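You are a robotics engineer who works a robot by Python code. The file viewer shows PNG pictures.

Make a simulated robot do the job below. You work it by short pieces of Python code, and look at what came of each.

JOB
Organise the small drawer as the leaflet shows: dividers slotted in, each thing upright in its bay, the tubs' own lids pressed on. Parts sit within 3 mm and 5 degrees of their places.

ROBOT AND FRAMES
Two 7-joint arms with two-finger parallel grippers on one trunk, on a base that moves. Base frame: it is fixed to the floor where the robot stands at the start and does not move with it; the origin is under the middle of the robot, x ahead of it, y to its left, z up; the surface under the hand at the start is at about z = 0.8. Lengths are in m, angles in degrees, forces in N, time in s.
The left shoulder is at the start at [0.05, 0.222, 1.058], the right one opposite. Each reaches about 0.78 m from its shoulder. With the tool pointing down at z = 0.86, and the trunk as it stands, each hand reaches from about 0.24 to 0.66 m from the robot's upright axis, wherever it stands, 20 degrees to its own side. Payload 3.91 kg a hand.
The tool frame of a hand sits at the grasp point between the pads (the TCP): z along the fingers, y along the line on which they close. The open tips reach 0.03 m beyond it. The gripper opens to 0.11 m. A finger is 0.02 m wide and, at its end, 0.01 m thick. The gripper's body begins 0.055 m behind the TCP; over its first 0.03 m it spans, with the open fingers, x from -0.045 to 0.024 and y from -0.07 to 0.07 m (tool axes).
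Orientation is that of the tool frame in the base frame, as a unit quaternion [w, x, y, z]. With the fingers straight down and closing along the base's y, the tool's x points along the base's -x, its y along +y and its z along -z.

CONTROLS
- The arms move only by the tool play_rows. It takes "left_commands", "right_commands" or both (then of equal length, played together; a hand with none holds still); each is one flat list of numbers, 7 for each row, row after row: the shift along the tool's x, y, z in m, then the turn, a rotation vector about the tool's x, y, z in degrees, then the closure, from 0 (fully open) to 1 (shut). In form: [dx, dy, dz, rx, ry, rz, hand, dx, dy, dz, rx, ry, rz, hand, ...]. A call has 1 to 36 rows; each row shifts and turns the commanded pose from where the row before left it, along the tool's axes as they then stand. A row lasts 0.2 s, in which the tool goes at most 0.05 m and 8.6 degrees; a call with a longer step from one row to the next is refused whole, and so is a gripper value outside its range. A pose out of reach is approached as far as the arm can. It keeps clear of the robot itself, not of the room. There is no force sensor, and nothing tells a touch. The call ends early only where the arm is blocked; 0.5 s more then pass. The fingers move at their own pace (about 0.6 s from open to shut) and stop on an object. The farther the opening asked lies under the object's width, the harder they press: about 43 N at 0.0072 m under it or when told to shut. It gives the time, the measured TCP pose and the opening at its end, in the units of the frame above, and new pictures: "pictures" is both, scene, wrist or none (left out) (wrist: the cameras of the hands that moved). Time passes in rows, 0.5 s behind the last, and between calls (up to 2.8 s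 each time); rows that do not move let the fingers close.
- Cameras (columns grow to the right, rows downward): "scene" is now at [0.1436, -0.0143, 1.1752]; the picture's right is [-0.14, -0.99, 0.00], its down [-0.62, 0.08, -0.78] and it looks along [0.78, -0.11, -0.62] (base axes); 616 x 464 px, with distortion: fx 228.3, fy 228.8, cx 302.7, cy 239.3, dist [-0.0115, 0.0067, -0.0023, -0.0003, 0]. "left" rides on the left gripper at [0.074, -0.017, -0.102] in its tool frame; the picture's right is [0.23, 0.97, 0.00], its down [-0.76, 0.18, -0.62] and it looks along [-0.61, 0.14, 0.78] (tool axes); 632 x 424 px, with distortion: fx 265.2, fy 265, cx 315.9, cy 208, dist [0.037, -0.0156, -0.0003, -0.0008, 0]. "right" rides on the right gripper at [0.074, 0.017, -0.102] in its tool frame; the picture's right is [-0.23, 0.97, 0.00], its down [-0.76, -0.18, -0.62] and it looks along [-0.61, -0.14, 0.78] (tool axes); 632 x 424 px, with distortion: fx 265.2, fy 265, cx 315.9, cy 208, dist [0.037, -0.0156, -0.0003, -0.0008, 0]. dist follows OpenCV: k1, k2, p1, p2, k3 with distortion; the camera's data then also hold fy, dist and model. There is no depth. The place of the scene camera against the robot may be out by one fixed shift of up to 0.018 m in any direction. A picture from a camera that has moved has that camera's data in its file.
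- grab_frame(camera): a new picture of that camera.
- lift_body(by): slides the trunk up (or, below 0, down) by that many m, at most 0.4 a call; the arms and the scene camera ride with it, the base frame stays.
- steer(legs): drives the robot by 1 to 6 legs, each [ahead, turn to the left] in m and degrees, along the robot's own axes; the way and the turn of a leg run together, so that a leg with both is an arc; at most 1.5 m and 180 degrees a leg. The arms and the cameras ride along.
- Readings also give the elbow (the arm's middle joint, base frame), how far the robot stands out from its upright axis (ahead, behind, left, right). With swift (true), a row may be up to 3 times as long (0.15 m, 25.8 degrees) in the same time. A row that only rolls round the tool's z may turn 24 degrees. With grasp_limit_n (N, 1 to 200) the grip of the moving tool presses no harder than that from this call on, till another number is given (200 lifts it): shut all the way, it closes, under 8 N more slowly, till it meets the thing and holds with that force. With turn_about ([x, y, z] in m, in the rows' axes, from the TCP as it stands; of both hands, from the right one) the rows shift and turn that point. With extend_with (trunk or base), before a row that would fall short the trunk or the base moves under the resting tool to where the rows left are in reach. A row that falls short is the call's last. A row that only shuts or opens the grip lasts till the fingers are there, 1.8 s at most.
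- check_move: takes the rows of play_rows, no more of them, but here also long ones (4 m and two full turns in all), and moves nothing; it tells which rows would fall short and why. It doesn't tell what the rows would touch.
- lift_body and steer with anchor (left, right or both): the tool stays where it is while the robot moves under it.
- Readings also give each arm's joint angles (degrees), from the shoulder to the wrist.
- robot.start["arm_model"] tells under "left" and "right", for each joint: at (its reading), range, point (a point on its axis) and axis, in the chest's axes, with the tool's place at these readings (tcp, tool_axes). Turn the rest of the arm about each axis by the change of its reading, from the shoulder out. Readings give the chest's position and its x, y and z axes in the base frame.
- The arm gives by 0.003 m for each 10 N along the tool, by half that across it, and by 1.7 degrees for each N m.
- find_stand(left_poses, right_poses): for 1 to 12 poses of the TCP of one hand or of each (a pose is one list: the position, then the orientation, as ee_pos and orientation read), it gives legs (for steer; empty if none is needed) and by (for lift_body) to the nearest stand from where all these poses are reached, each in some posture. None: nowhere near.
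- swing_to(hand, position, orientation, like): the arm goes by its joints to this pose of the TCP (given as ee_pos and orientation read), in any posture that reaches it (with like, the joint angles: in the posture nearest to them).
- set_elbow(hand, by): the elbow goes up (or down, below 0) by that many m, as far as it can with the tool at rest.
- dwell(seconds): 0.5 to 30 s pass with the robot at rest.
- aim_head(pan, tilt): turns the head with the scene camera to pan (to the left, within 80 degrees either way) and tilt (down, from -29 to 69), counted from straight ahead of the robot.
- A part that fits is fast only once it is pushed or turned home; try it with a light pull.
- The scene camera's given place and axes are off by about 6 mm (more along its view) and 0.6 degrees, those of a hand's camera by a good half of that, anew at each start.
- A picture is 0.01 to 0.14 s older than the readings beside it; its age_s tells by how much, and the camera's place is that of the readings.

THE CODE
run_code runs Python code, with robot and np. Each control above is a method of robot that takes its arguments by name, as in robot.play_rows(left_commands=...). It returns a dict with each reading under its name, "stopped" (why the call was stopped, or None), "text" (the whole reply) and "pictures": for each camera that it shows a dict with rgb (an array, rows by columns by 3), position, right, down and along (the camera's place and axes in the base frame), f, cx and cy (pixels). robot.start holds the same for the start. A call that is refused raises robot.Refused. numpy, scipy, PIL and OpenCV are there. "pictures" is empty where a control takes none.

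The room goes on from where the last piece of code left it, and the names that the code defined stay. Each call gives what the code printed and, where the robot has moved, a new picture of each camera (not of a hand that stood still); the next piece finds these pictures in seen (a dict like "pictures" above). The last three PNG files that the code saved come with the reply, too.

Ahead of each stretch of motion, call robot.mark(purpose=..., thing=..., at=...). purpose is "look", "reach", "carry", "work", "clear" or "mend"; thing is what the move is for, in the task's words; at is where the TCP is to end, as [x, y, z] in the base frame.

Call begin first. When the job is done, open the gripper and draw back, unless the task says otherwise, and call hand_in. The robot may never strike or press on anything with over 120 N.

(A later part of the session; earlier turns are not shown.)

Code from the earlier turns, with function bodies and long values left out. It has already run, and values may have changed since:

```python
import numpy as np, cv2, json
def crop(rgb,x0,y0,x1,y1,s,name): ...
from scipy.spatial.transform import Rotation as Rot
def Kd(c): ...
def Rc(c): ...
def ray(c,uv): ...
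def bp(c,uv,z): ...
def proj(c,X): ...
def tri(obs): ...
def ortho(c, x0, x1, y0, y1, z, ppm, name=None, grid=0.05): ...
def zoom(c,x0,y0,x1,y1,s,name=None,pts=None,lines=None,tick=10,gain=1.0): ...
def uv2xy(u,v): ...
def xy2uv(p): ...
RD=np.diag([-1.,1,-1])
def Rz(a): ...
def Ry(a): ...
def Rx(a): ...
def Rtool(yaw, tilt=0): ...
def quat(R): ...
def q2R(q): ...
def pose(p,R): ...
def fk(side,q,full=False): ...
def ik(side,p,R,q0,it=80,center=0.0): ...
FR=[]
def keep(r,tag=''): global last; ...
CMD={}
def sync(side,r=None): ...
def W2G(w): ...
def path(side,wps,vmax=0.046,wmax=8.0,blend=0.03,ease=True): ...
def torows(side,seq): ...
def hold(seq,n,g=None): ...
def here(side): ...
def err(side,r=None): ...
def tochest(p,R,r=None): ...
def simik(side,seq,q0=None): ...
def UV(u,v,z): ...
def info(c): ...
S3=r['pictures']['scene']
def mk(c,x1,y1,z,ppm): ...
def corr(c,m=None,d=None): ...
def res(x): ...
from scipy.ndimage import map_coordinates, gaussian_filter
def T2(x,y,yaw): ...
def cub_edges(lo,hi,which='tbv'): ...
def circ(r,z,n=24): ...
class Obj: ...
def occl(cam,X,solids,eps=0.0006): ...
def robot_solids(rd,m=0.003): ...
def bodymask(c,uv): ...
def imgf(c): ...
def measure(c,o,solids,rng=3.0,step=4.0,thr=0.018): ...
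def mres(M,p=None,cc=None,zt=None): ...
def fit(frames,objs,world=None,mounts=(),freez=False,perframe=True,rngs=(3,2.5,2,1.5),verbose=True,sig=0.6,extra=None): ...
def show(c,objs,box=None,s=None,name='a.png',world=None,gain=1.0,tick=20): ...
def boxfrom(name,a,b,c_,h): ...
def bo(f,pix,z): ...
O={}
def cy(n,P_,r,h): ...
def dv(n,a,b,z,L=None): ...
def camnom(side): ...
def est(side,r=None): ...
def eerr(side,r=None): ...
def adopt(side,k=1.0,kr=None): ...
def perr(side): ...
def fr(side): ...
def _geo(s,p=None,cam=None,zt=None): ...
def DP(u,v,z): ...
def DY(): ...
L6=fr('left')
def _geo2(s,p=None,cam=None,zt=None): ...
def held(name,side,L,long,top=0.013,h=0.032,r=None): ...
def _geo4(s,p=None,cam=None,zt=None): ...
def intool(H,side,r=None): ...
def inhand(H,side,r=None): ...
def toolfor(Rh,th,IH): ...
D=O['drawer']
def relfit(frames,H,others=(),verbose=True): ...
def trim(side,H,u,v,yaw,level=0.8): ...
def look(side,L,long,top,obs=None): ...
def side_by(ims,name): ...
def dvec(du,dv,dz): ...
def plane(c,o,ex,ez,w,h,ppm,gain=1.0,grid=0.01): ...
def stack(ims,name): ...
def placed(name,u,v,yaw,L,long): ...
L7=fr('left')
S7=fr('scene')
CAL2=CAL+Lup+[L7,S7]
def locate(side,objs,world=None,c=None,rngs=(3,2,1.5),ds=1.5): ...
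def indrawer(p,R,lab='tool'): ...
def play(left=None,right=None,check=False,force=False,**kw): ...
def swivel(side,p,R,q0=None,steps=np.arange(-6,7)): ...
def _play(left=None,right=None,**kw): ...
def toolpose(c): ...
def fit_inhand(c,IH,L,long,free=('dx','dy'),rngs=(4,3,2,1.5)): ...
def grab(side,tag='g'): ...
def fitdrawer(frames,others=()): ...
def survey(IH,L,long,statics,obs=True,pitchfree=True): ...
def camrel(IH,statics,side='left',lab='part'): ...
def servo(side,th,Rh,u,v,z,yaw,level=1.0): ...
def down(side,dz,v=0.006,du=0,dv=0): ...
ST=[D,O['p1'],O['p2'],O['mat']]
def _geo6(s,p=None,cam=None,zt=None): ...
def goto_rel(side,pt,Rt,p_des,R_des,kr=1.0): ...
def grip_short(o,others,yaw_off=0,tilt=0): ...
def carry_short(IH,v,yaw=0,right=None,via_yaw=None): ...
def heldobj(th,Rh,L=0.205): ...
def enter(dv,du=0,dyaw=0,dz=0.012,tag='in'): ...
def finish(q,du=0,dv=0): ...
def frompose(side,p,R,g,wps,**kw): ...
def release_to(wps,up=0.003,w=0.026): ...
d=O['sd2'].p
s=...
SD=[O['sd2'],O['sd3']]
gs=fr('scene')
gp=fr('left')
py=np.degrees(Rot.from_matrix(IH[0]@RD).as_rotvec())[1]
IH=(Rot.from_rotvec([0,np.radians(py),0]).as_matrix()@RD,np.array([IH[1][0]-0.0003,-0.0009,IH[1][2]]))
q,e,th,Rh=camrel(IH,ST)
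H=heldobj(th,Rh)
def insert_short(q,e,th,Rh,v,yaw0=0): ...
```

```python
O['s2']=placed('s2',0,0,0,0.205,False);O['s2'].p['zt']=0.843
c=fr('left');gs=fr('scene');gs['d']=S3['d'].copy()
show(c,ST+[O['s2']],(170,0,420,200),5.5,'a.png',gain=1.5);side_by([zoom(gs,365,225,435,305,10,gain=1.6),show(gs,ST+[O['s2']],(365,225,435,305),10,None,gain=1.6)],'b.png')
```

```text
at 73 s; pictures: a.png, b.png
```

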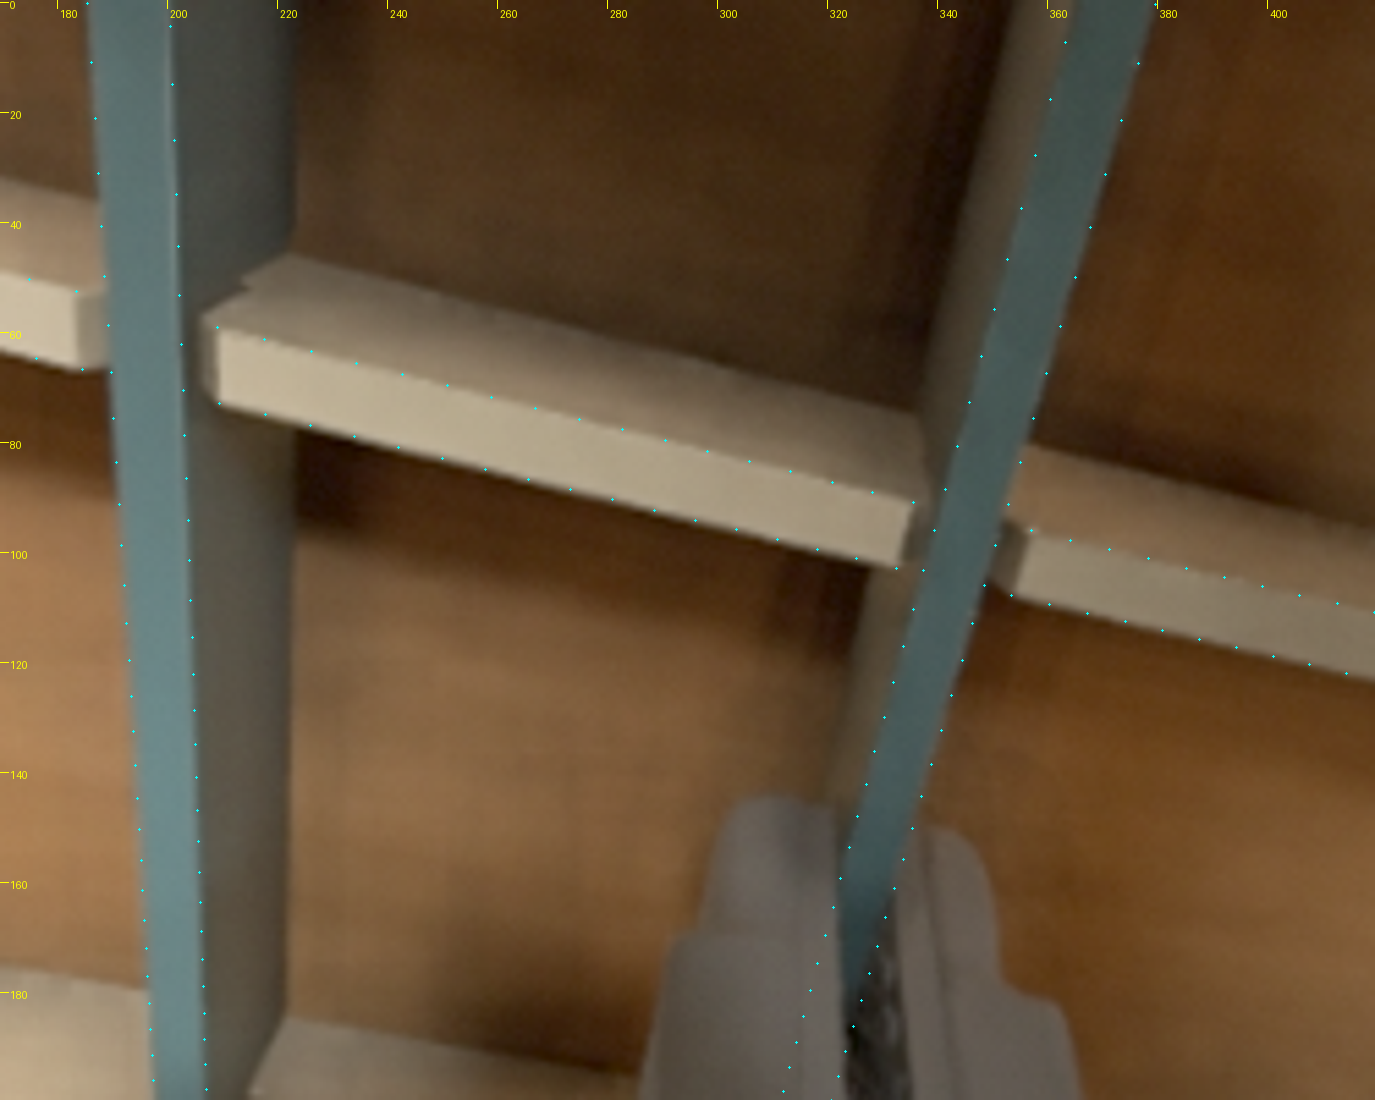

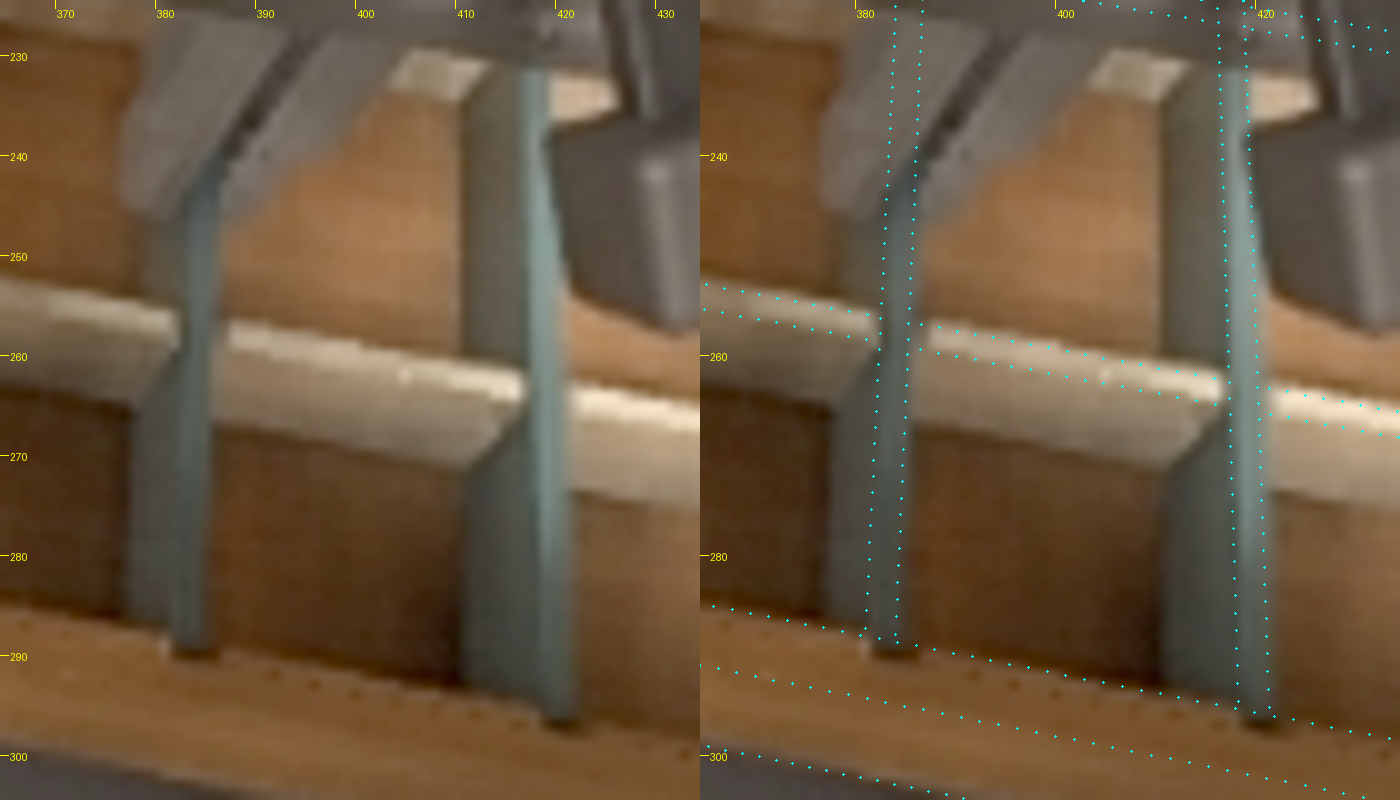

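```python
c=CMD['left']
r=play(left=[(c['p']+[0,0,-0.003],c['R'],1.0)]*2,tag='press');perr('left');q,e,th,Rh=camrel(IH,ST)
ST.append(O['s2'])
d=O['sd3'].p
robot.mark(purpose="reach",thing="third short divider",at=[d['x'],d['y'],0.851])
Rg=Rtool(d['yaw']+180)
s=release_to([dict(p=DP(0.03,0.03,0.97),R=Rtool(10)),dict(p=[0.85,0.24,0.98],R=Rtool(95)),dict(p=[0.99,0.37,0.95],R=Rtool(148)),dict(p=[d['x'],d['y'],0.893],R=Rg)],up=0.005)
print(len(s),simik('left',s));play(left=s,check=True)
# wall clearance: foot of the wall in the scene picture
gs=fr('scene');gs['d']=S3['d'].copy()
print([xy2uv(bp(corr(S7),uv,0.8025)[:2]).round(3) for uv in((186,89),(330,105),(395,112))], xy2uv([d['x'],d['y']]), xy2uv(np.array([d['x'],d['y'],0])[:2]+(Rg@[0.10,-0.023,0])[:2]))
```

```text
press rows 2 t 73.2 stopped None {"left joints allow a turn about the tool's z of": [90.0, -260.0]} chest [0.3285, 0.2142, 1.1391]
   left [0.6385, 0.0416, 0.8573] err [0.3 1.7 7.6] [0.39 0.62 0.05] w 0.0037 q [81.1, 10.6, -98.2, 100.7, -99.9, 82.2, -75.6]
  fused err left [0.  1.1 7.3] [0.37 0.61 0.03]
  locate n 417 med 0.12 d [ 2.  -0.1 -0.6] [ 0.09 -0.15 -0.02]
   part in drawer: u,v,z [  0.    0.  844.4] yaw,pitch,roll [0.02 0.74 0.1 ]
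27 (array([ 84.,  46., -91.,  44., -89.,  84.,  -2.]), np.float64(0.0))
27 rows: every row is in reach
[array([1.083, 0.78 ]), array([1.08 , 0.313]), array([1.08 , 0.119])] [0.93370302 0.57437901] [1.03629745 0.57253982]
at 73 s; pictures: scene
```

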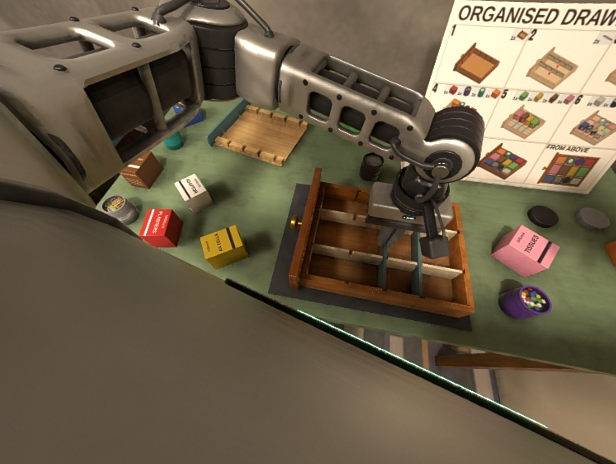

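```python
r=play(left=s,tag='sd3 hover');perr('left')
REF=[O[n] for n in('sd3','teal','white','brown','red','yellow','drawer','mat')]
locate('left',REF,rngs=(6,4,3,2,1.5),ds=3)
show(fr('left'),REF,(0,0,632,260),2.4,'a.png',gain=1.2);gs=fr('scene');gs['d']=S3['d'].copy();show(gs,ST,(280,150,490,320),5,'b.png',gain=1.3)
```

```text
sd3 hover rows 27 t 79.1 stopped None {"left joints allow a turn about the tool's z of": [170.0, -170.0]} chest [0.3286, 0.2148, 1.1335]
   left [1.0237, 0.3946, 0.8938] err [ 1.  -0.   0.8] [ 0.22 -0.05  0.11] w 0.0261 q [84.5, 46.9, -90.5, 44.8, -89.6, 84.2, -1.7]
  fused err left [0.3 0.9 0.5] [0.27 0.02 0.02]
  locate n 45 med 0.14 d [1.4 0.3 0.1] [-0.01  0.06  0.01]
at 79 s; pictures: scene, left, a.png, b.png
```

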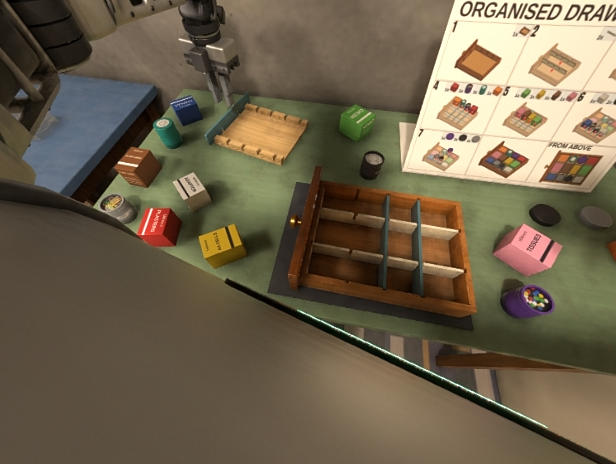

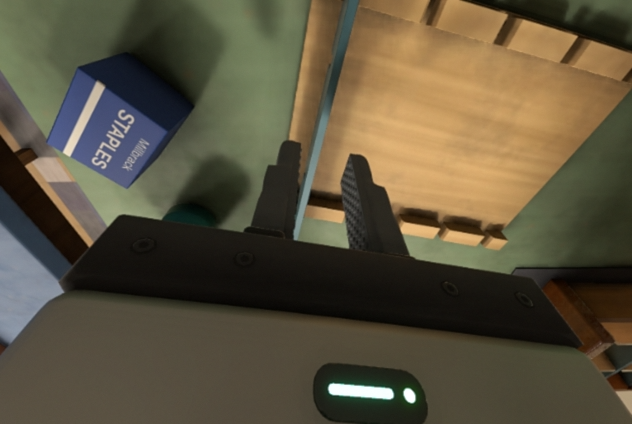

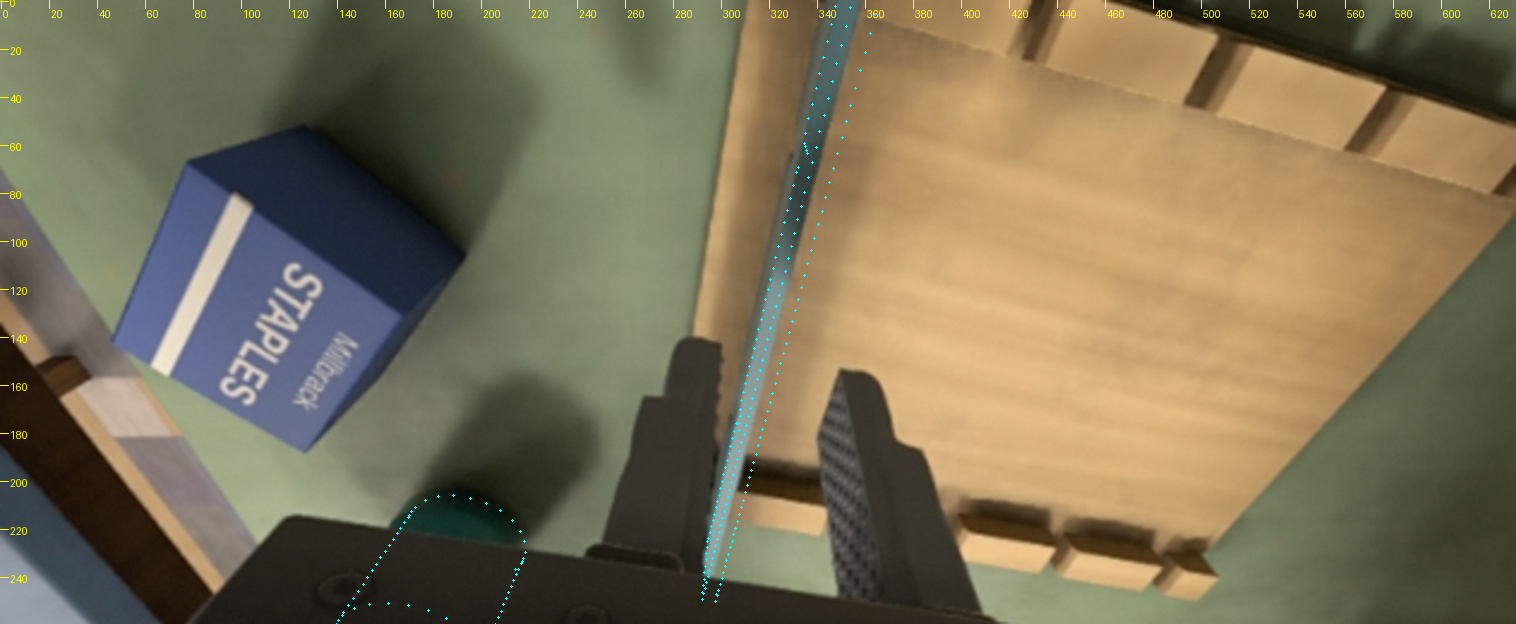

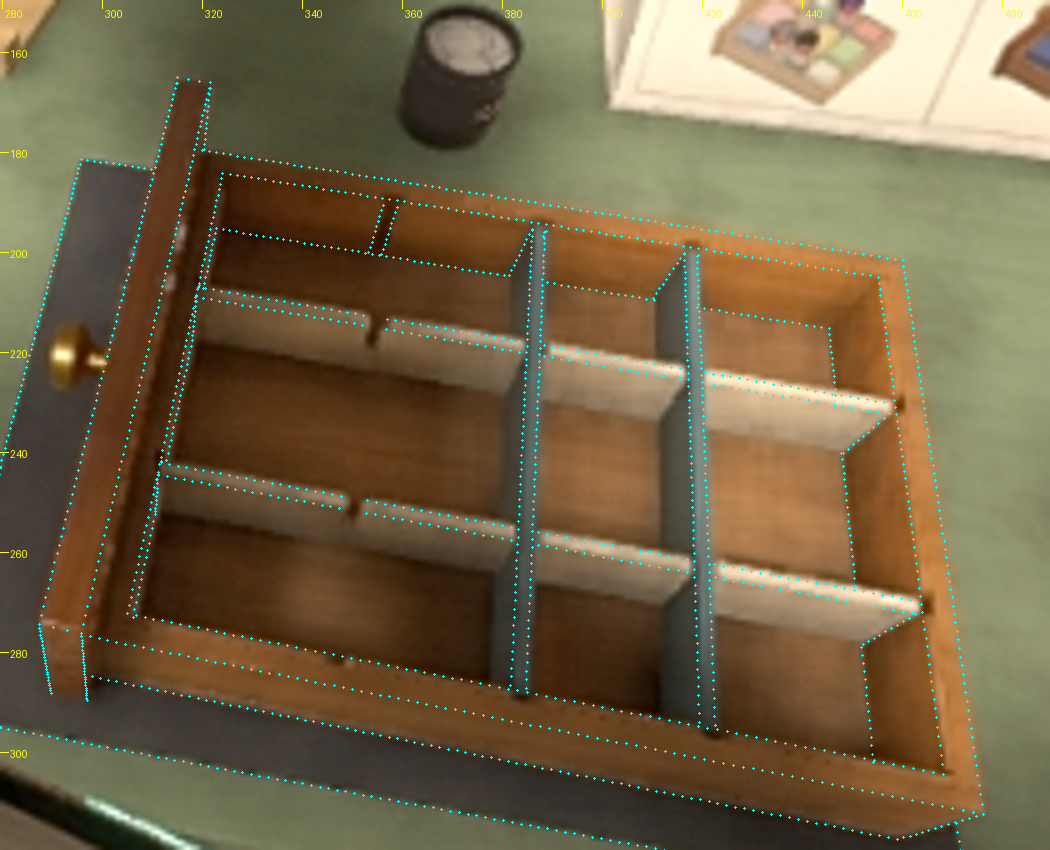

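```python
def edgepts(c,objs,world,step=0.004):
    cc=corr(c);so=[s for o in world for s in o.geo(cam=cc['position'])[1]]+robot_solids(c['rd']);X=[];Tn=[]
    for o in objs:
        for e in o.geo(cam=cc['position'])[0]:
            L=np.linalg.norm(e[1]-e[0]);n=max(1,int(L/step));s=(np.arange(n)+.5)/n;X.append(e[0]+s[:,None]*(e[1]-e[0]));Tn.append(np.tile((e[1]-e[0])/max(L,1e-9),(n,1)))
    X=np.concatenate(X);Tn=np.concatenate(Tn);uv=proj(cc,X);Hh,W=c['rgb'].shape[:2];Y=(X-cc['position'])@Rc(cc)
    ok=(uv[:,0]>2)&(uv[:,0]<W-3)&(uv[:,1]>2)&(uv[:,1]<Hh-3)&(Y[:,2]>0.03)&(np.hypot(Y[:,0],Y[:,1])<1.9*Y[:,2])&~bodymask(c,uv)&~occl(cc['position'],X,so)
    if 'mask' in c:ok&=~c['mask'](uv)
    return X[ok],Tn[ok]
def gradimg(c):
    if '_g' not in c:
        F=np.sqrt(imgf(c));c['_g']=(gaussian_filter(F,(0.8,0.8,0),order=(0,1,0)),gaussian_filter(F,(0.8,0.8,0),order=(1,0,0)))
    return c['_g']
def escore(c,cc,X,Tn):
    uv=proj(cc,X);tg=proj(cc,X+Tn*1e-3)-uv;tg/=np.linalg.norm(tg,axis=1)[:,None]+1e-12;gx,gy=gradimg(c);m=uv.astype(np.float32)[None]
    a=cv2.remap(gx,m[...,0],m[...,1],cv2.INTER_LINEAR)[0];b=cv2.remap(gy,m[...,0],m[...,1],cv2.INTER_LINEAR)[0]
    return np.minimum(np.linalg.norm(-a*tg[:,1:]+b*tg[:,:1],axis=1),0.03).mean()
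def coarse(c,objs,world=None,rng=0.007,zs=(-0.003,-0.0015,0,0.0015,0.003)):
    X,Tn=edgepts(c,objs,world or objs);cc=corr(c);g=np.arange(-rng,rng+1e-6,0.0007);best=max((escore(c,cc,X+[a,b,z],Tn)*(1-0.03*(a*a+b*b+4*z*z)/rng**2),a,b,z) for a in g for b in g for z in zs)
    return np.array(best[1:])
_locate=locate
def locate(side,objs,world=None,c=None,rngs=(3,2,1.5),ds=3):
    c=c or fr(side);c['d']=np.zeros(6);sh=coarse(c,objs,world);c['d'][:3]=Rc(c).T@(-sh)
    return _locate(side,objs,world,c,tuple(x for x in rngs if x<=3),ds)
REF=[O[n] for n in('sd3','blue')]
pt,Rt=locate('left',REF);print(pt*1000)
show(fr('left'),REF+[O['teal'],D],(0,0,632,260),2.4,'a.png',gain=1.2)
```

```text
locate n 232 med 0.25 d [4.2 2.6 1.3] [-0.13  0.03 -0.1 ]
[1018.40220793  393.04350999  894.07800838]
at 79 s; pictures: a.png
```

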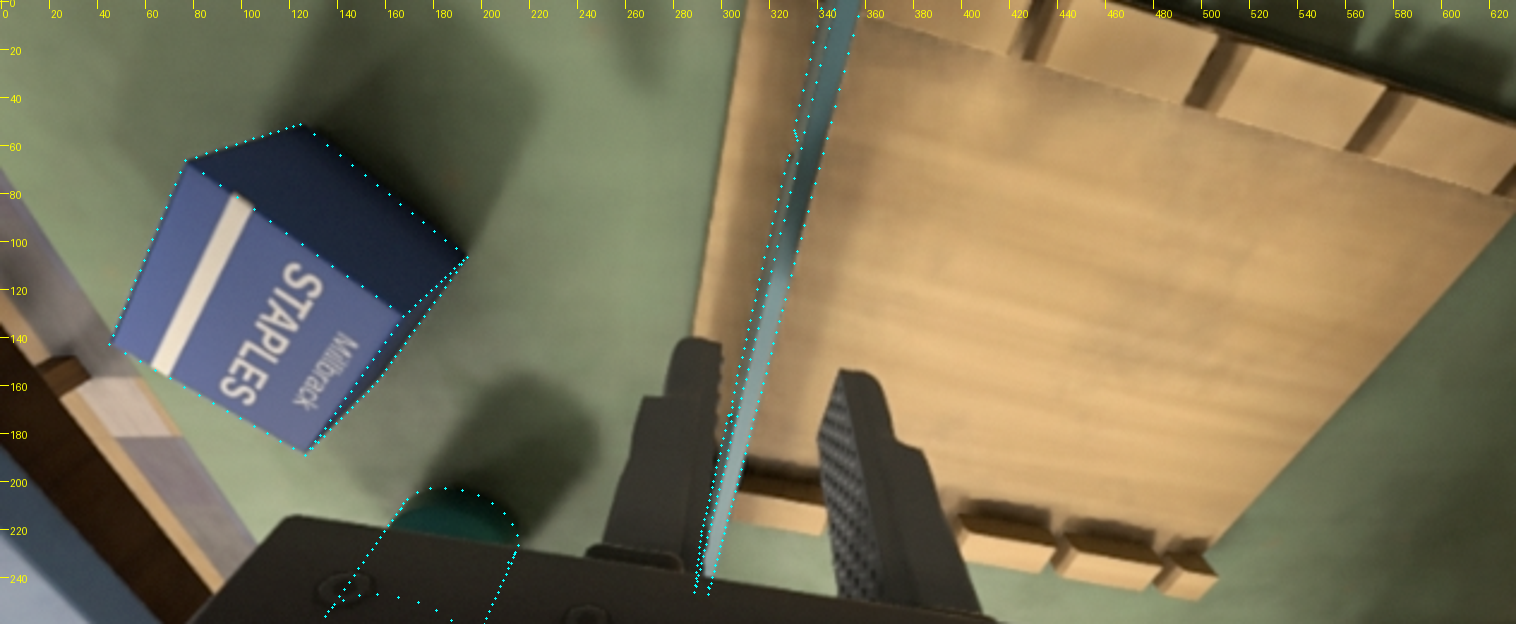

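```python
O['green'].p.update(x=0.9915,y=0.0495,yaw=-44.5,lx=0.060,ly=0.068,h=0.0485)
for n,(lx,ly) in dict(green=(0.060,0.068),blue=(0.0597,0.0477)).items():O[n].prior.update(lx=(lx,0.0005),ly=(ly,0.0005))
THINGS=['red','ptub','teal','orange','green','yellow','brown','pink','white','ktub','gtub','blue','plid','klid','glid']
base=[O[n] for n in THINGS]+[D,O['mat']]
lf=[f for f in FR if f['cam']=='left']
def byt(tag,i=-1): return [f for f in lf if f['tag']==tag][i]
extraF=[]
for f,pl in((byt('ld2 hover'),[]),(byt('ld2 above'),['p1']),(byt('ld2 in'),['p1']),(byt('sd1 hover'),[]),(byt('sd above',0),['p1','p2']),(byt('sd2 hover'),[]),(byt('sd above',1),['p1','p2','s1']),(byt('sd3 hover'),[])):
    f['world']=base+[O[n] for n in pl];f.setdefault('d',np.zeros(6));extraF.append(f)
rf=[f for f in FR if f['cam']=='right' and f['tag']=='sd above'][0];rf['world']=base+[O['p1'],O['p2']];extraF.append(rf)
for f in CAL2+extraF:f['ds']=1.6
gsl=fr('scene');gsl['mask']=S3['mask'];gsl['world']=base+[O[n] for n in('p1','p2','s1','s2')];gsl['ds']=2;extraF.append(gsl)
CAL3=CAL2+extraF
Ms=fit(CAL3,base+[O[n] for n in('p1','p2')],mounts=('scene','left','right'),freez=True,rngs=(3,3,2,1.5))
for c in CAL3:print(c['cam'],c.get('tag'),(c['d'][:3]*1000).round(1),np.degrees(c['d'][3:]).round(2))
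IHt,o=fit_inhand(L6,(RD.copy(),np.array([-0.001,0,0.0132])),0.27,True)
show(L7,[O['green'],O['ktub']],(0,80,220,230),5,'a.png',gain=1.4)
```

```text
scene [-1.   8.8 -3.9] [0.39 0.18 0.52] sd [0.7 0.7 0.7]
left [-2.6  2.5 -0.5] [-0.12 -0.23  0.62] sd [0.4 0.4 0.4]
right [ 2.9 -0.1 -1.2] [ 0.17 -0.04  0.06] sd [0.8 0.8 0.7]
zt 0.8011 0.0003
red x=672.1(0.5) y=479.1(0.6) yaw=1.28(0.48) lx=59.4(0.5) ly=47.1(0.4) h=49.4(0.4) n 266 med 0.12
ptub x=518.8(0.4) y=-178.0(0.5) r=23.2(0.2) h=47.4(0.3) rt=20.1(0.1) n 398 med 0.26
teal x=951.4(0.5) y=538.0(0.6) r=23.1(0.1) h=55.6(0.4) n 281 med 0.26
orange x=609.4(0.6) y=-442.3(0.9) yaw=-99.61(0.63) lx=59.7(0.7) ly=47.9(0.5) h=43.1(0.6) n 172 med 0.17
green x=993.7(0.6) y=50.2(0.5) yaw=-43.89(0.43) lx=59.9(0.4) ly=68.0(0.4) h=47.7(0.4) n 341 med 0.18
yellow x=628.6(0.4) y=346.2(0.5) yaw=113.43(0.31) lx=67.1(0.4) ly=47.6(0.3) h=50.8(0.3) n 339 med 0.14
brown x=834.6(0.5) y=574.5(0.7) yaw=-13.43(0.36) lx=67.8(0.4) ly=47.5(0.5) h=53.0(0.4) n 333 med 0.15
pink x=616.1(0.4) y=-225.2(0.5) yaw=-46.34(0.15) lx=60.2(0.3) ly=67.7(0.2) h=46.0(0.2) n 697 med 0.16
white x=763.0(0.7) y=435.8(0.7) yaw=-143.65(0.49) lx=60.0(0.7) ly=47.9(0.4) h=45.2(0.8) n 206 med 0.11
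ktub x=838.9(0.4) y=34.6(0.4) r=23.0(0.2) h=47.8(0.3) rt=21.8(0.2) n 400 med 0.22
gtub x=719.3(0.5) y=579.8(0.8) r=22.3(0.3) h=45.9(0.5) rt=21.7(0.2) n 238 med 0.29
blue x=1056.3(0.5) y=519.0(0.6) yaw=-57.53(0.17) lx=58.9(0.2) ly=47.5(0.2) h=44.8(0.2) n 531 med 0.14
plid x=487.3(0.6) y=-425.8(0.8) r=26.7(0.2) h=9.4(0.5) n 164 med 0.13
klid x=707.7(0.5) y=-326.4(0.7) r=26.8(0.2) h=8.6(0.4) n 310 med 0.2
glid x=699.5(0.8) y=-427.6(1.2) r=26.8(0.3) h=8.8(0.8) n 142 med 0.25
drawer x=637.0(0.4) y=42.3(0.4) yaw=-12.36(0.03) b=99.6(0.1) a=132.5(0.2) w=10.4(0.1) zr=846.6(0.2) zf=810.3(0.3) fw=119.2(0.2) f0=10.5(0.2) f1=24.1(0.2) fz=875.5(0.3) pl=40.5(0.1) ps=61.3(0.1) sw=5.8(0.1) ou=0.2(0.1) ov=0.1(0.2) n 4042 med 0.2
mat x=644.3(0.4) y=60.3(0.4) yaw=-11.08(0.05) lx=270.4(0.3) ly=360.7(0.4) n 740 med 0.15
p1 u=40.1(0.4) v=-0.1(0.4) n 658 med 0.14
p2 u=-40.3(0.4) v=-0.5(0.4) n 498 med 0.09
scene None [-0.   1.2 -0.9] [-0.08  0.03 -0.03]
scene None [-0.2  0.3 -0.2] [ 0.06 -0.05  0.04]
scene None [ 0.  -0.6  0.4] [0.01 0.01 0.  ]
right None [ 0.7  1.2 -0.2] [-0.02  0.    0.04]
right None [-0.3 -0.5 -0.1] [ 0.03  0.01 -0.09]
right None [ 0.1 -0.1  0.8] [-0.02 -0.02  0.08]
left None [ 0.6 -0.2  0.2] [0.01 0.06 0.05]
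left None [ 0.4  0.5 -0.9] [ 0.03 -0.06 -0.06]
left None [-0.2  0.3 -0. ] [-0.05  0.05  0.01]
left ld1 hover [-0.6  0.4 -0.4] [-0.02 -0.04 -0.05]
left ld1 way [-1.6 -0.4 -0.9] [-0.    0.06 -0.06]
left ld1 above [-0.1 -0.1  0.6] [-0.   -0.02  0.05]
left ld1 down [-0.1 -0.4  0.5] [ 0.   -0.05  0.13]
left up1 [-0.3  0.6  1.7] [-0.06  0.02 -0.02]
scene up1 [ 0.2 -0.5  0.4] [ 0.02  0.   -0.  ]
left ld2 hover [-0.5 -0.7  0.2] [ 0.05 -0.03 -0.03]
left ld2 above [ 1.   0.3 -0.1] [-0.01  0.02  0.03]
left ld2 in [0.5 1.1 0.2] [-0.03  0.05 -0.03]
left sd1 hover [0.1 0.1 0.1] [-0.  0. -0.]
left sd above [-0.1 -0.1 -0.7] [ 0.01 -0.03  0.02]
left sd2 hover [-0.8 -0.6  0.6] [ 0.04 -0.05 -0.07]
left sd above [ 0.2 -0.1  0.5] [0.01 0.02 0.09]
left sd3 hover [ 1.2 -0.5 -1.3] [ 0.02 -0.02 -0.  ]
right sd above [-0.3 -0.6 -0.6] [ 0.02  0.   -0.02]
scene sd3 hover [ 0.  -0.5  0.4] [-0.01  0.02  0.01]
ih dx=-0.8(0.2) dy=0.4(0.1) n 62 med 0.17
  in tool [-0.2  0.4 13.2]
at 79 s; pictures: a.png
```

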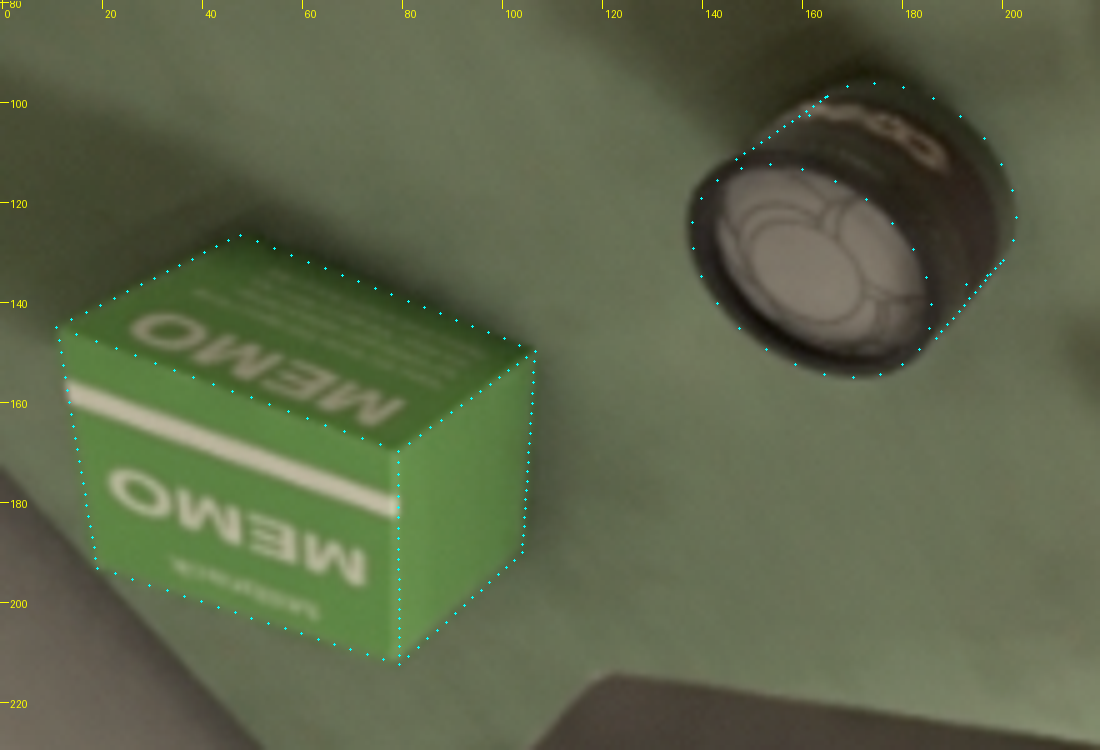

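```python
def pseudo(f,IH,L,long,name):
    ps,Rs=camnom('left');g={k:f[k] for k in('rgb','f','fy','cx','cy','dist','cam')};Rw=RD;g['position']=Rw@ps+[0,0,2.0];g['right'],g['down'],g['along']=(Rw@Rs).T
    g['rd']={'left_orientation':quat(Rw),'left_ee_pos':[0,0,2.0],'left_width':0.005,'right_orientation':quat(Rw),'right_ee_pos':[5,5,5],'right_width':0.1};g['ds']=0.15;g['d']=np.zeros(6);g['tag']='ps'+name
    o=Obj(name,'div',dx=0.,dz=0.,L=L,t=0.005,h=0.0313,zt=0.);R0_=Rw@IH[0];t0=np.array([0,0,2.0])+Rw@(IH[1]*[1,0,1]);o.T=lambda q:(R0_,t0+R0_@np.array([q['dx'],0,q['dz']]))
    o.fixed={'L','t','h','zt'};o.prior=dict(dz=(0,0.001),dx=(0,0.003));o.which='tb' if long else 't'
    if long:o.p.update(pit=0.061,mo=0.0095);o.fixed|={'pit','mo'}
    else:o.notch=True
    g['world']=[o];return g,o
PS=[pseudo(L6,(RD,np.array([-0.0005,0,0.0132])),0.27,True,'q1'),pseudo(byt('sd above',0),(RD,np.array([-0.0015,0,0.0118])),0.205,False,'q2'),pseudo(byt('sd above',1),(RD,np.array([0.001,0,0.0125])),0.205,False,'q3')]
for n in('p1','p2'):O[n].fixed-={'zt'}
Ms=fit(CAL3+[g for g,o in PS],base+[O[n] for n in('p1','p2')]+[o for g,o in PS],mounts=('scene','left','right'),freez=True,rngs=(2.5,2,1.5))
for c in CAL3[6:]+[g for g,o in PS]:print(c['cam'],c.get('tag'),(c['d'][:3]*1000).round(1),np.degrees(c['d'][3:]).round(2))
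IHt,o=fit_inhand(L6,(RD.copy(),np.array([-0.001,0,0.0132])),0.27,True)
for f in (byt('ld1 down'),byt('ld1 pull')):
    pt,Rt=locate('left',[D,O['mat']],c=f);indrawer(pt+Rt@IHt[1],Rt,f['tag'])
```

```text
scene [-0.8  8.6 -4.2] [0.39 0.17 0.51] sd [0.7 0.9 1.1]
left [-3.1  2.6 -0.7] [-0.13 -0.19  0.61] sd [0.2 0.7 0.8]
right [ 2.6  0.2 -1.2] [ 0.17 -0.02  0.06] sd [0.8 1.  1. ]
zt 0.8014 0.001
red x=672.1(0.5) y=479.0(0.6) yaw=1.28(0.47) lx=59.4(0.5) ly=47.1(0.4) h=49.4(0.4) n 266 med 0.12
ptub x=519.0(0.4) y=-178.3(0.5) r=23.2(0.2) h=47.5(0.3) rt=20.1(0.1) n 398 med 0.26
teal x=951.4(0.5) y=538.1(0.6) r=23.1(0.1) h=55.7(0.4) n 282 med 0.27
orange x=609.6(0.5) y=-442.6(0.9) yaw=-99.66(0.65) lx=59.7(0.7) ly=47.8(0.5) h=43.1(0.6) n 170 med 0.16
green x=993.9(0.6) y=50.1(0.4) yaw=-43.87(0.42) lx=59.9(0.4) ly=68.1(0.4) h=47.7(0.4) n 341 med 0.18
yellow x=628.6(0.4) y=346.1(0.4) yaw=113.45(0.31) lx=67.1(0.4) ly=47.6(0.3) h=50.8(0.3) n 339 med 0.14
brown x=834.6(0.5) y=574.5(0.7) yaw=-13.44(0.36) lx=67.8(0.4) ly=47.6(0.5) h=53.0(0.4) n 333 med 0.15
pink x=616.3(0.4) y=-225.4(0.5) yaw=-46.32(0.15) lx=60.2(0.3) ly=67.7(0.2) h=46.0(0.2) n 698 med 0.16
white x=763.1(0.7) y=435.7(0.6) yaw=-143.65(0.49) lx=60.0(0.7) ly=47.9(0.4) h=45.1(0.8) n 207 med 0.11
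ktub x=839.2(0.4) y=34.4(0.4) r=23.1(0.2) h=47.7(0.3) rt=21.8(0.2) n 403 med 0.21
gtub x=719.3(0.5) y=579.9(0.7) r=22.4(0.3) h=45.9(0.5) rt=21.7(0.2) n 237 med 0.29
blue x=1056.4(0.5) y=519.1(0.5) yaw=-57.52(0.17) lx=58.9(0.2) ly=47.5(0.2) h=44.8(0.2) n 533 med 0.14
plid x=487.6(0.5) y=-426.1(0.8) r=26.7(0.2) h=9.5(0.5) n 165 med 0.14
klid x=708.0(0.5) y=-326.7(0.6) r=26.8(0.2) h=8.6(0.4) n 310 med 0.2
glid x=699.5(0.8) y=-427.2(1.2) r=26.8(0.3) h=9.3(0.8) n 137 med 0.22
drawer x=637.2(0.3) y=42.1(0.3) yaw=-12.34(0.03) b=99.6(0.1) a=132.6(0.2) w=10.4(0.1) zr=846.9(1.0) zf=810.5(1.0) fw=119.2(0.2) f0=10.6(0.2) f1=24.1(0.2) fz=875.8(1.0) pl=40.5(0.1) ps=61.3(0.1) sw=5.8(0.1) ou=0.2(0.1) ov=0.1(0.2) n 4044 med 0.2
mat x=644.5(0.4) y=60.1(0.3) yaw=-11.07(0.05) lx=270.5(0.3) ly=360.8(0.4) n 739 med 0.15
p1 u=40.2(0.3) v=-0.0(0.4) zt=843.1(1.0) n 655 med 0.14
p2 u=-40.4(0.4) v=-0.6(0.4) zt=843.6(1.1) n 499 med 0.09
q1 dx=-0.3(0.4) dz=0.2(0.7) n 71 med 0.17
q2 dx=1.8(0.8) dz=0.3(0.7) n 55 med 0.13
q3 dx=1.5(0.8) dz=-0.1(0.8) n 53 med 0.15
left None [ 0.6 -0.2  0.1] [0.01 0.05 0.05]
left None [ 0.6  0.7 -0.9] [ 0.03 -0.07 -0.06]
left None [-0.   0.5  0. ] [-0.05  0.05  0.02]
left ld1 hover [-0.5  0.5 -0.4] [-0.02 -0.03 -0.04]
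left ld1 way [-1.4 -0.3 -0.8] [-0.    0.06 -0.06]
left ld1 above [ 0.1 -0.1  0.6] [-0.   -0.02  0.06]
left ld1 down [ 0.1 -0.5  0.5] [ 0.   -0.05  0.13]
left up1 [-0.2  0.5  1.6] [-0.06  0.02 -0.01]
scene up1 [ 0.2 -0.5  0.4] [ 0.02  0.   -0.  ]
left ld2 hover [-0.2 -0.5  0.2] [ 0.05 -0.03 -0.02]
left ld2 above [ 1.2  0.2 -0.2] [-0.    0.02  0.03]
left ld2 in [0.7 1.  0.1] [-0.03  0.05 -0.02]
left sd1 hover [0.2 0.2 0.2] [-0.01  0.01 -0.01]
left sd above [ 0.1  0.  -0.6] [ 0.01 -0.05  0.03]
left sd2 hover [-0.6 -0.5  0.6] [ 0.04 -0.04 -0.06]
left sd above [0.3 0.1 0.6] [0.   0.02 0.11]
left sd3 hover [ 1.5 -0.5 -1.3] [ 0.02 -0.02  0.  ]
right sd above [-0.2 -0.6 -0.5] [ 0.02  0.   -0.01]
scene sd3 hover [-0.  -0.6  0.4] [-0.01  0.02  0.01]
left psq1 [-0. -0. -0.] [-0.  0. -0.]
left psq2 [-0. -0. -0.] [ 0. -0. -0.]
left psq3 [ 0.  0. -0.] [-0.  0. -0.]
ih dx=-0.7(0.2) dy=0.1(0.1) n 62 med 0.15
  in tool [-0.3  0.1 13.2]
  locate n 105 med 0.11 d [ 0.1 -0.5  0.5] [ 0.01 -0.05  0.17]
   ld1 down in drawer: u,v,z [ 40.3  -2.4 845.2] yaw,pitch,roll [90.17  0.13  0.17]
  locate n 111 med 0.16 d [-0.3  0.1 -0.6] [ 0.02 -0.02  0.11]
   ld1 pull in drawer: u,v,z [ 40.3  -2.4 847.2] yaw,pitch,roll [90.18 -0.19  0.16]
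at 79 s; pictures: none, as the robot has not moved
```

```python
f=byt('ld1 down');show(f,[D],(130,0,632,260),3,'a.png',gain=1.6)
f=byt('ld2 in');pt,Rt=locate('left',[D,O['p1'],O['mat']],c=f);I2,o=fit_inhand(f,(Rot.from_rotvec([0,np.radians(1.3),0]).as_matrix()@RD,np.array([-0.0048,0,0.0135])),0.27,True);indrawer(pt+Rt@I2[1],Rt@I2[0]@RD,'ld2 in')
show(f,[D,O['p1']],(30,0,532,260),3,'b.png',gain=1.6)
for f,ih in((byt('mid',0),[-0.0015,0,0.0118]),(byt('mid',1),[0.001,0,0.0125])):
    pt,Rt=locate('left',[D,O['p1'],O['p2']],c=f);indrawer(pt+Rt@np.array(ih),Rt,'sd mid')
```

```text
locate n 202 med 0.13 d [0.7 1.1 0.1] [-0.04  0.06 -0.02]
ih dx=-0.8(0.2) dy=0.3(0.1) n 59 med 0.24
  in tool [-4.   0.3 13.5]
   ld2 in in drawer: u,v,z [-40.6  -2.2 868.1] yaw,pitch,roll [ 9.027e+01  2.600e-01 -5.000e-02]
  locate n 292 med 0.1 d [ 0.2 -0.7 -1.6] [0.13 0.01 0.06]
   sd mid in drawer: u,v,z [ -2.  -61.9 855. ] yaw,pitch,roll [ 0.18  0.67 -0.01]
  locate n 401 med 0.11 d [ 0.2 -0.6 -1.1] [ 0.17  0.01 -0.05]
   sd mid in drawer: u,v,z [ -1.8  -1.  853.9] yaw,pitch,roll [0.38 0.09 0.21]
at 79 s; pictures: a.png, b.png
```

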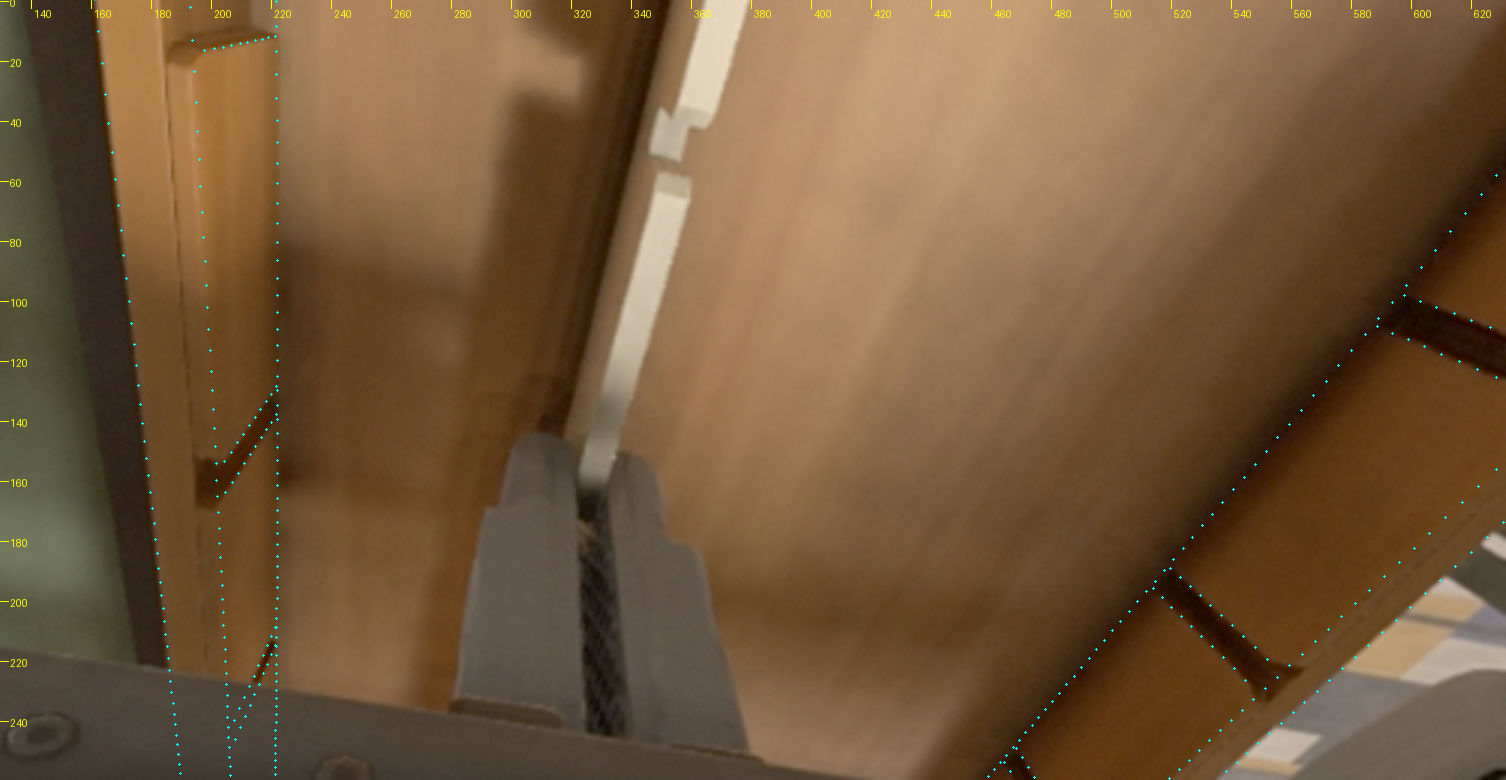

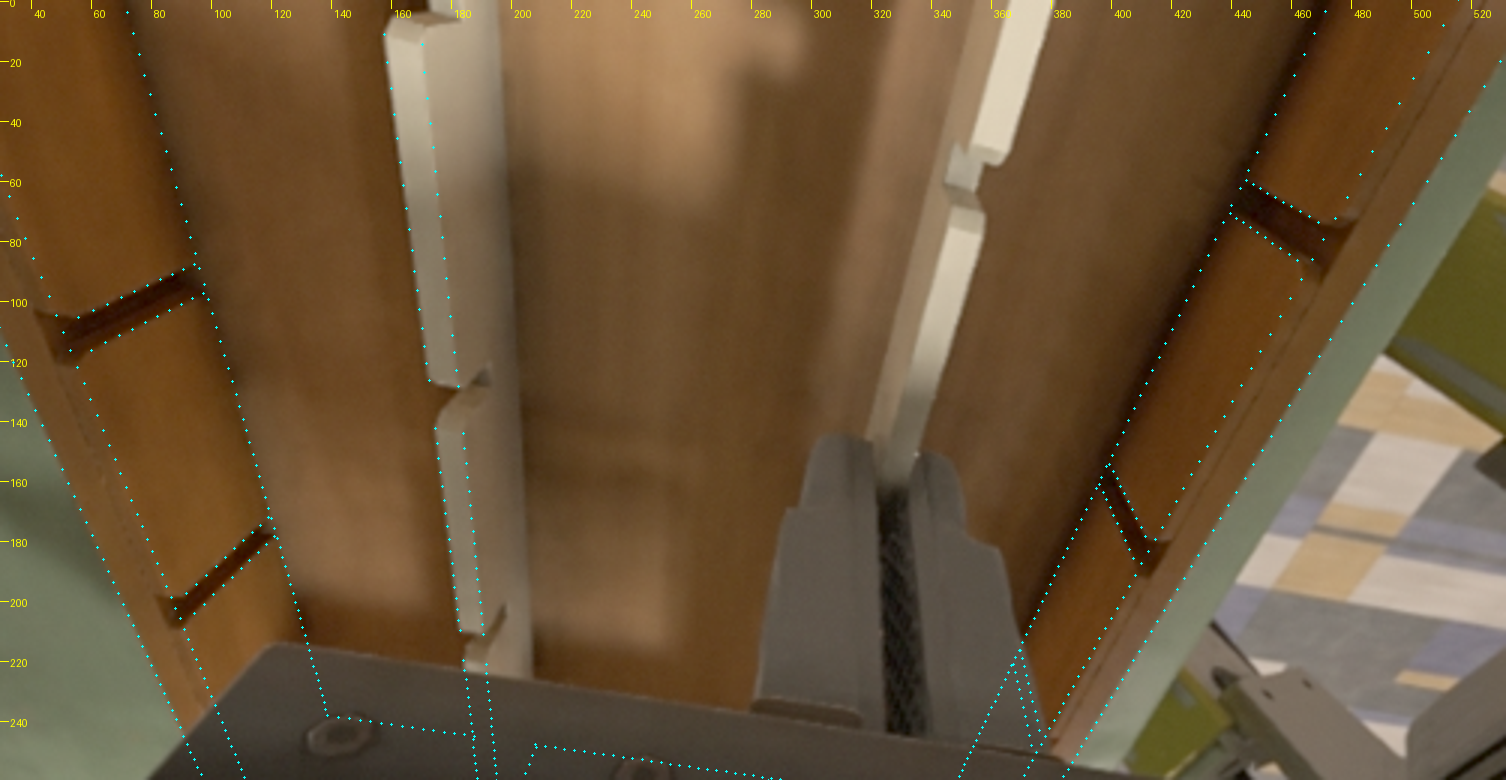

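```python
for n in('p1','p2','s1','s2'):O[n].fixed|={'yaw','zt'};O[n].p['zt']=0.8432
for n in('s1','s2'):O[n].fixed|={'u'}
fs_=[byt('sd above',1),byt('mid',1),byt('in',1),byt('trim',0),byt('press',0)]
for f in fs_:
    locate('left',[D,O['p1'],O['p2'],O['s1']],c=f)
fs_[-1]['world']=fs_[-1]['world']+[O['s2']]
sv=set(D.fixed);D.fixed=set(D.p)
fit(fs_,[D,O['p1'],O['p2'],O['s1'],O['s2']],rngs=(2.5,2,1.5));D.fixed=sv
for f,ih,pi in((byt('mid',0),[-0.0034,0,0.0118],-0.3),(byt('down',0),[-0.0034,0,0.0118],-0.3),(byt('in',1),[-0.0008,0,0.0125],0.1),(byt('mid',1),[-0.0008,0,0.0125],0.1),(byt('press',0),[-0.0008,0,0.0125],0.1)):
    pt,Rt=locate('left',[D,O['p1'],O['p2']]+([O['s1']] if ih[0]>-0.002 else []),c=f);indrawer(pt+Rt@np.array(ih),Rt,f['tag'])
# last divider
o=O['sd3'];o.p['x']+=0.0035;o.p['y']+=0.0008;o.p['yaw']=-24.8;o.p['zt']=0.8385
fs_=[byt('sd2 hover'),byt('sd2 grip'),byt('sd3 hover')]
for f in fs_:locate('left',[O['blue'],o],c=f)
svb=set(O['blue'].fixed);O['blue'].fixed=set(O['blue'].p);o.fixed-={'zt'}
fit(fs_,[O['blue'],o],rngs=(3,2,1.5));O['blue'].fixed=svb
side_by([show(fs_[1],[o],(400,0,632,260),3,None),show(fs_[2],[o],(270,0,400,260),3,None)],'a.png')
```

```text
locate n 512 med 0.15 d [1.3 0.3 0.6] [ 0.05 -0.14  0.03]
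  locate n 434 med 0.13 d [ 0.9 -0.6 -1. ] [ 0.16 -0.13 -0.11]
  locate n 510 med 0.15 d [ 2.5  0.7 -0.9] [-0.02 -0.18  0.  ]
  locate n 501 med 0.15 d [ 0.7 -1.1 -0.5] [ 0.09 -0.13  0.01]
  locate n 413 med 0.11 d [ 1.6 -0.4 -1.2] [ 0.09 -0.13 -0.08]
drawer  n 508 med 0.24
p1 u=40.1(0.1) v=-0.6(0.2) n 457 med 0.14
p2 u=-40.4(0.1) v=-0.6(0.1) n 1216 med 0.09
s1 v=-61.7(0.1) n 218 med 0.12
s2 v=-0.9(0.2) n 24 med 0.09
  locate n 294 med 0.1 d [ 0.2 -1.  -1.5] [0.08 0.01 0.05]
   mid in drawer: u,v,z [-2.000e-01 -6.200e+01  8.548e+02] yaw,pitch,roll [ 0.18  0.62 -0.01]
  locate n 279 med 0.1 d [ 1.   0.5 -0.5] [ 0.02 -0.03 -0.  ]
   down in drawer: u,v,z [-3.000e-01 -6.190e+01  8.442e+02] yaw,pitch,roll [0.15 0.37 0.02]
  locate n 516 med 0.11 d [ 1.7  0.3 -1. ] [-0.11 -0.04  0.06]
   in in drawer: u,v,z [-2.000e-01 -1.100e+00  8.697e+02] yaw,pitch,roll [0.37 0.   0.38]
  locate n 438 med 0.12 d [ 0.1 -0.9 -1.2] [ 0.08  0.02 -0.06]
   mid in drawer: u,v,z [-1.000e-01 -1.000e+00  8.539e+02] yaw,pitch,roll [0.39 0.01 0.23]
  locate n 415 med 0.1 d [ 0.8 -0.7 -1.4] [-0.    0.03 -0.02]
   press in drawer: u,v,z [ 4.000e-01 -1.000e+00  8.448e+02] yaw,pitch,roll [0.41 0.59 0.26]
  locate n 177 med 0.13 d [-0.2 -0.5  1.1] [ 0.13 -0.05  0.01]
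  locate n 131 med 0.07 d [1.6 0.6 0.1] [ 0.06  0.09 -0.01]
  locate n 237 med 0.14 d [ 1.7 -0.6 -1.5] [-0.   -0.04 -0.01]
blue  n 243 med 0.11
sd3 x=1025.9(0.4) y=395.4(0.2) yaw=-24.76(0.12) zt=838.6(0.4) n 307 med 0.1
at 79 s; pictures: a.png
```

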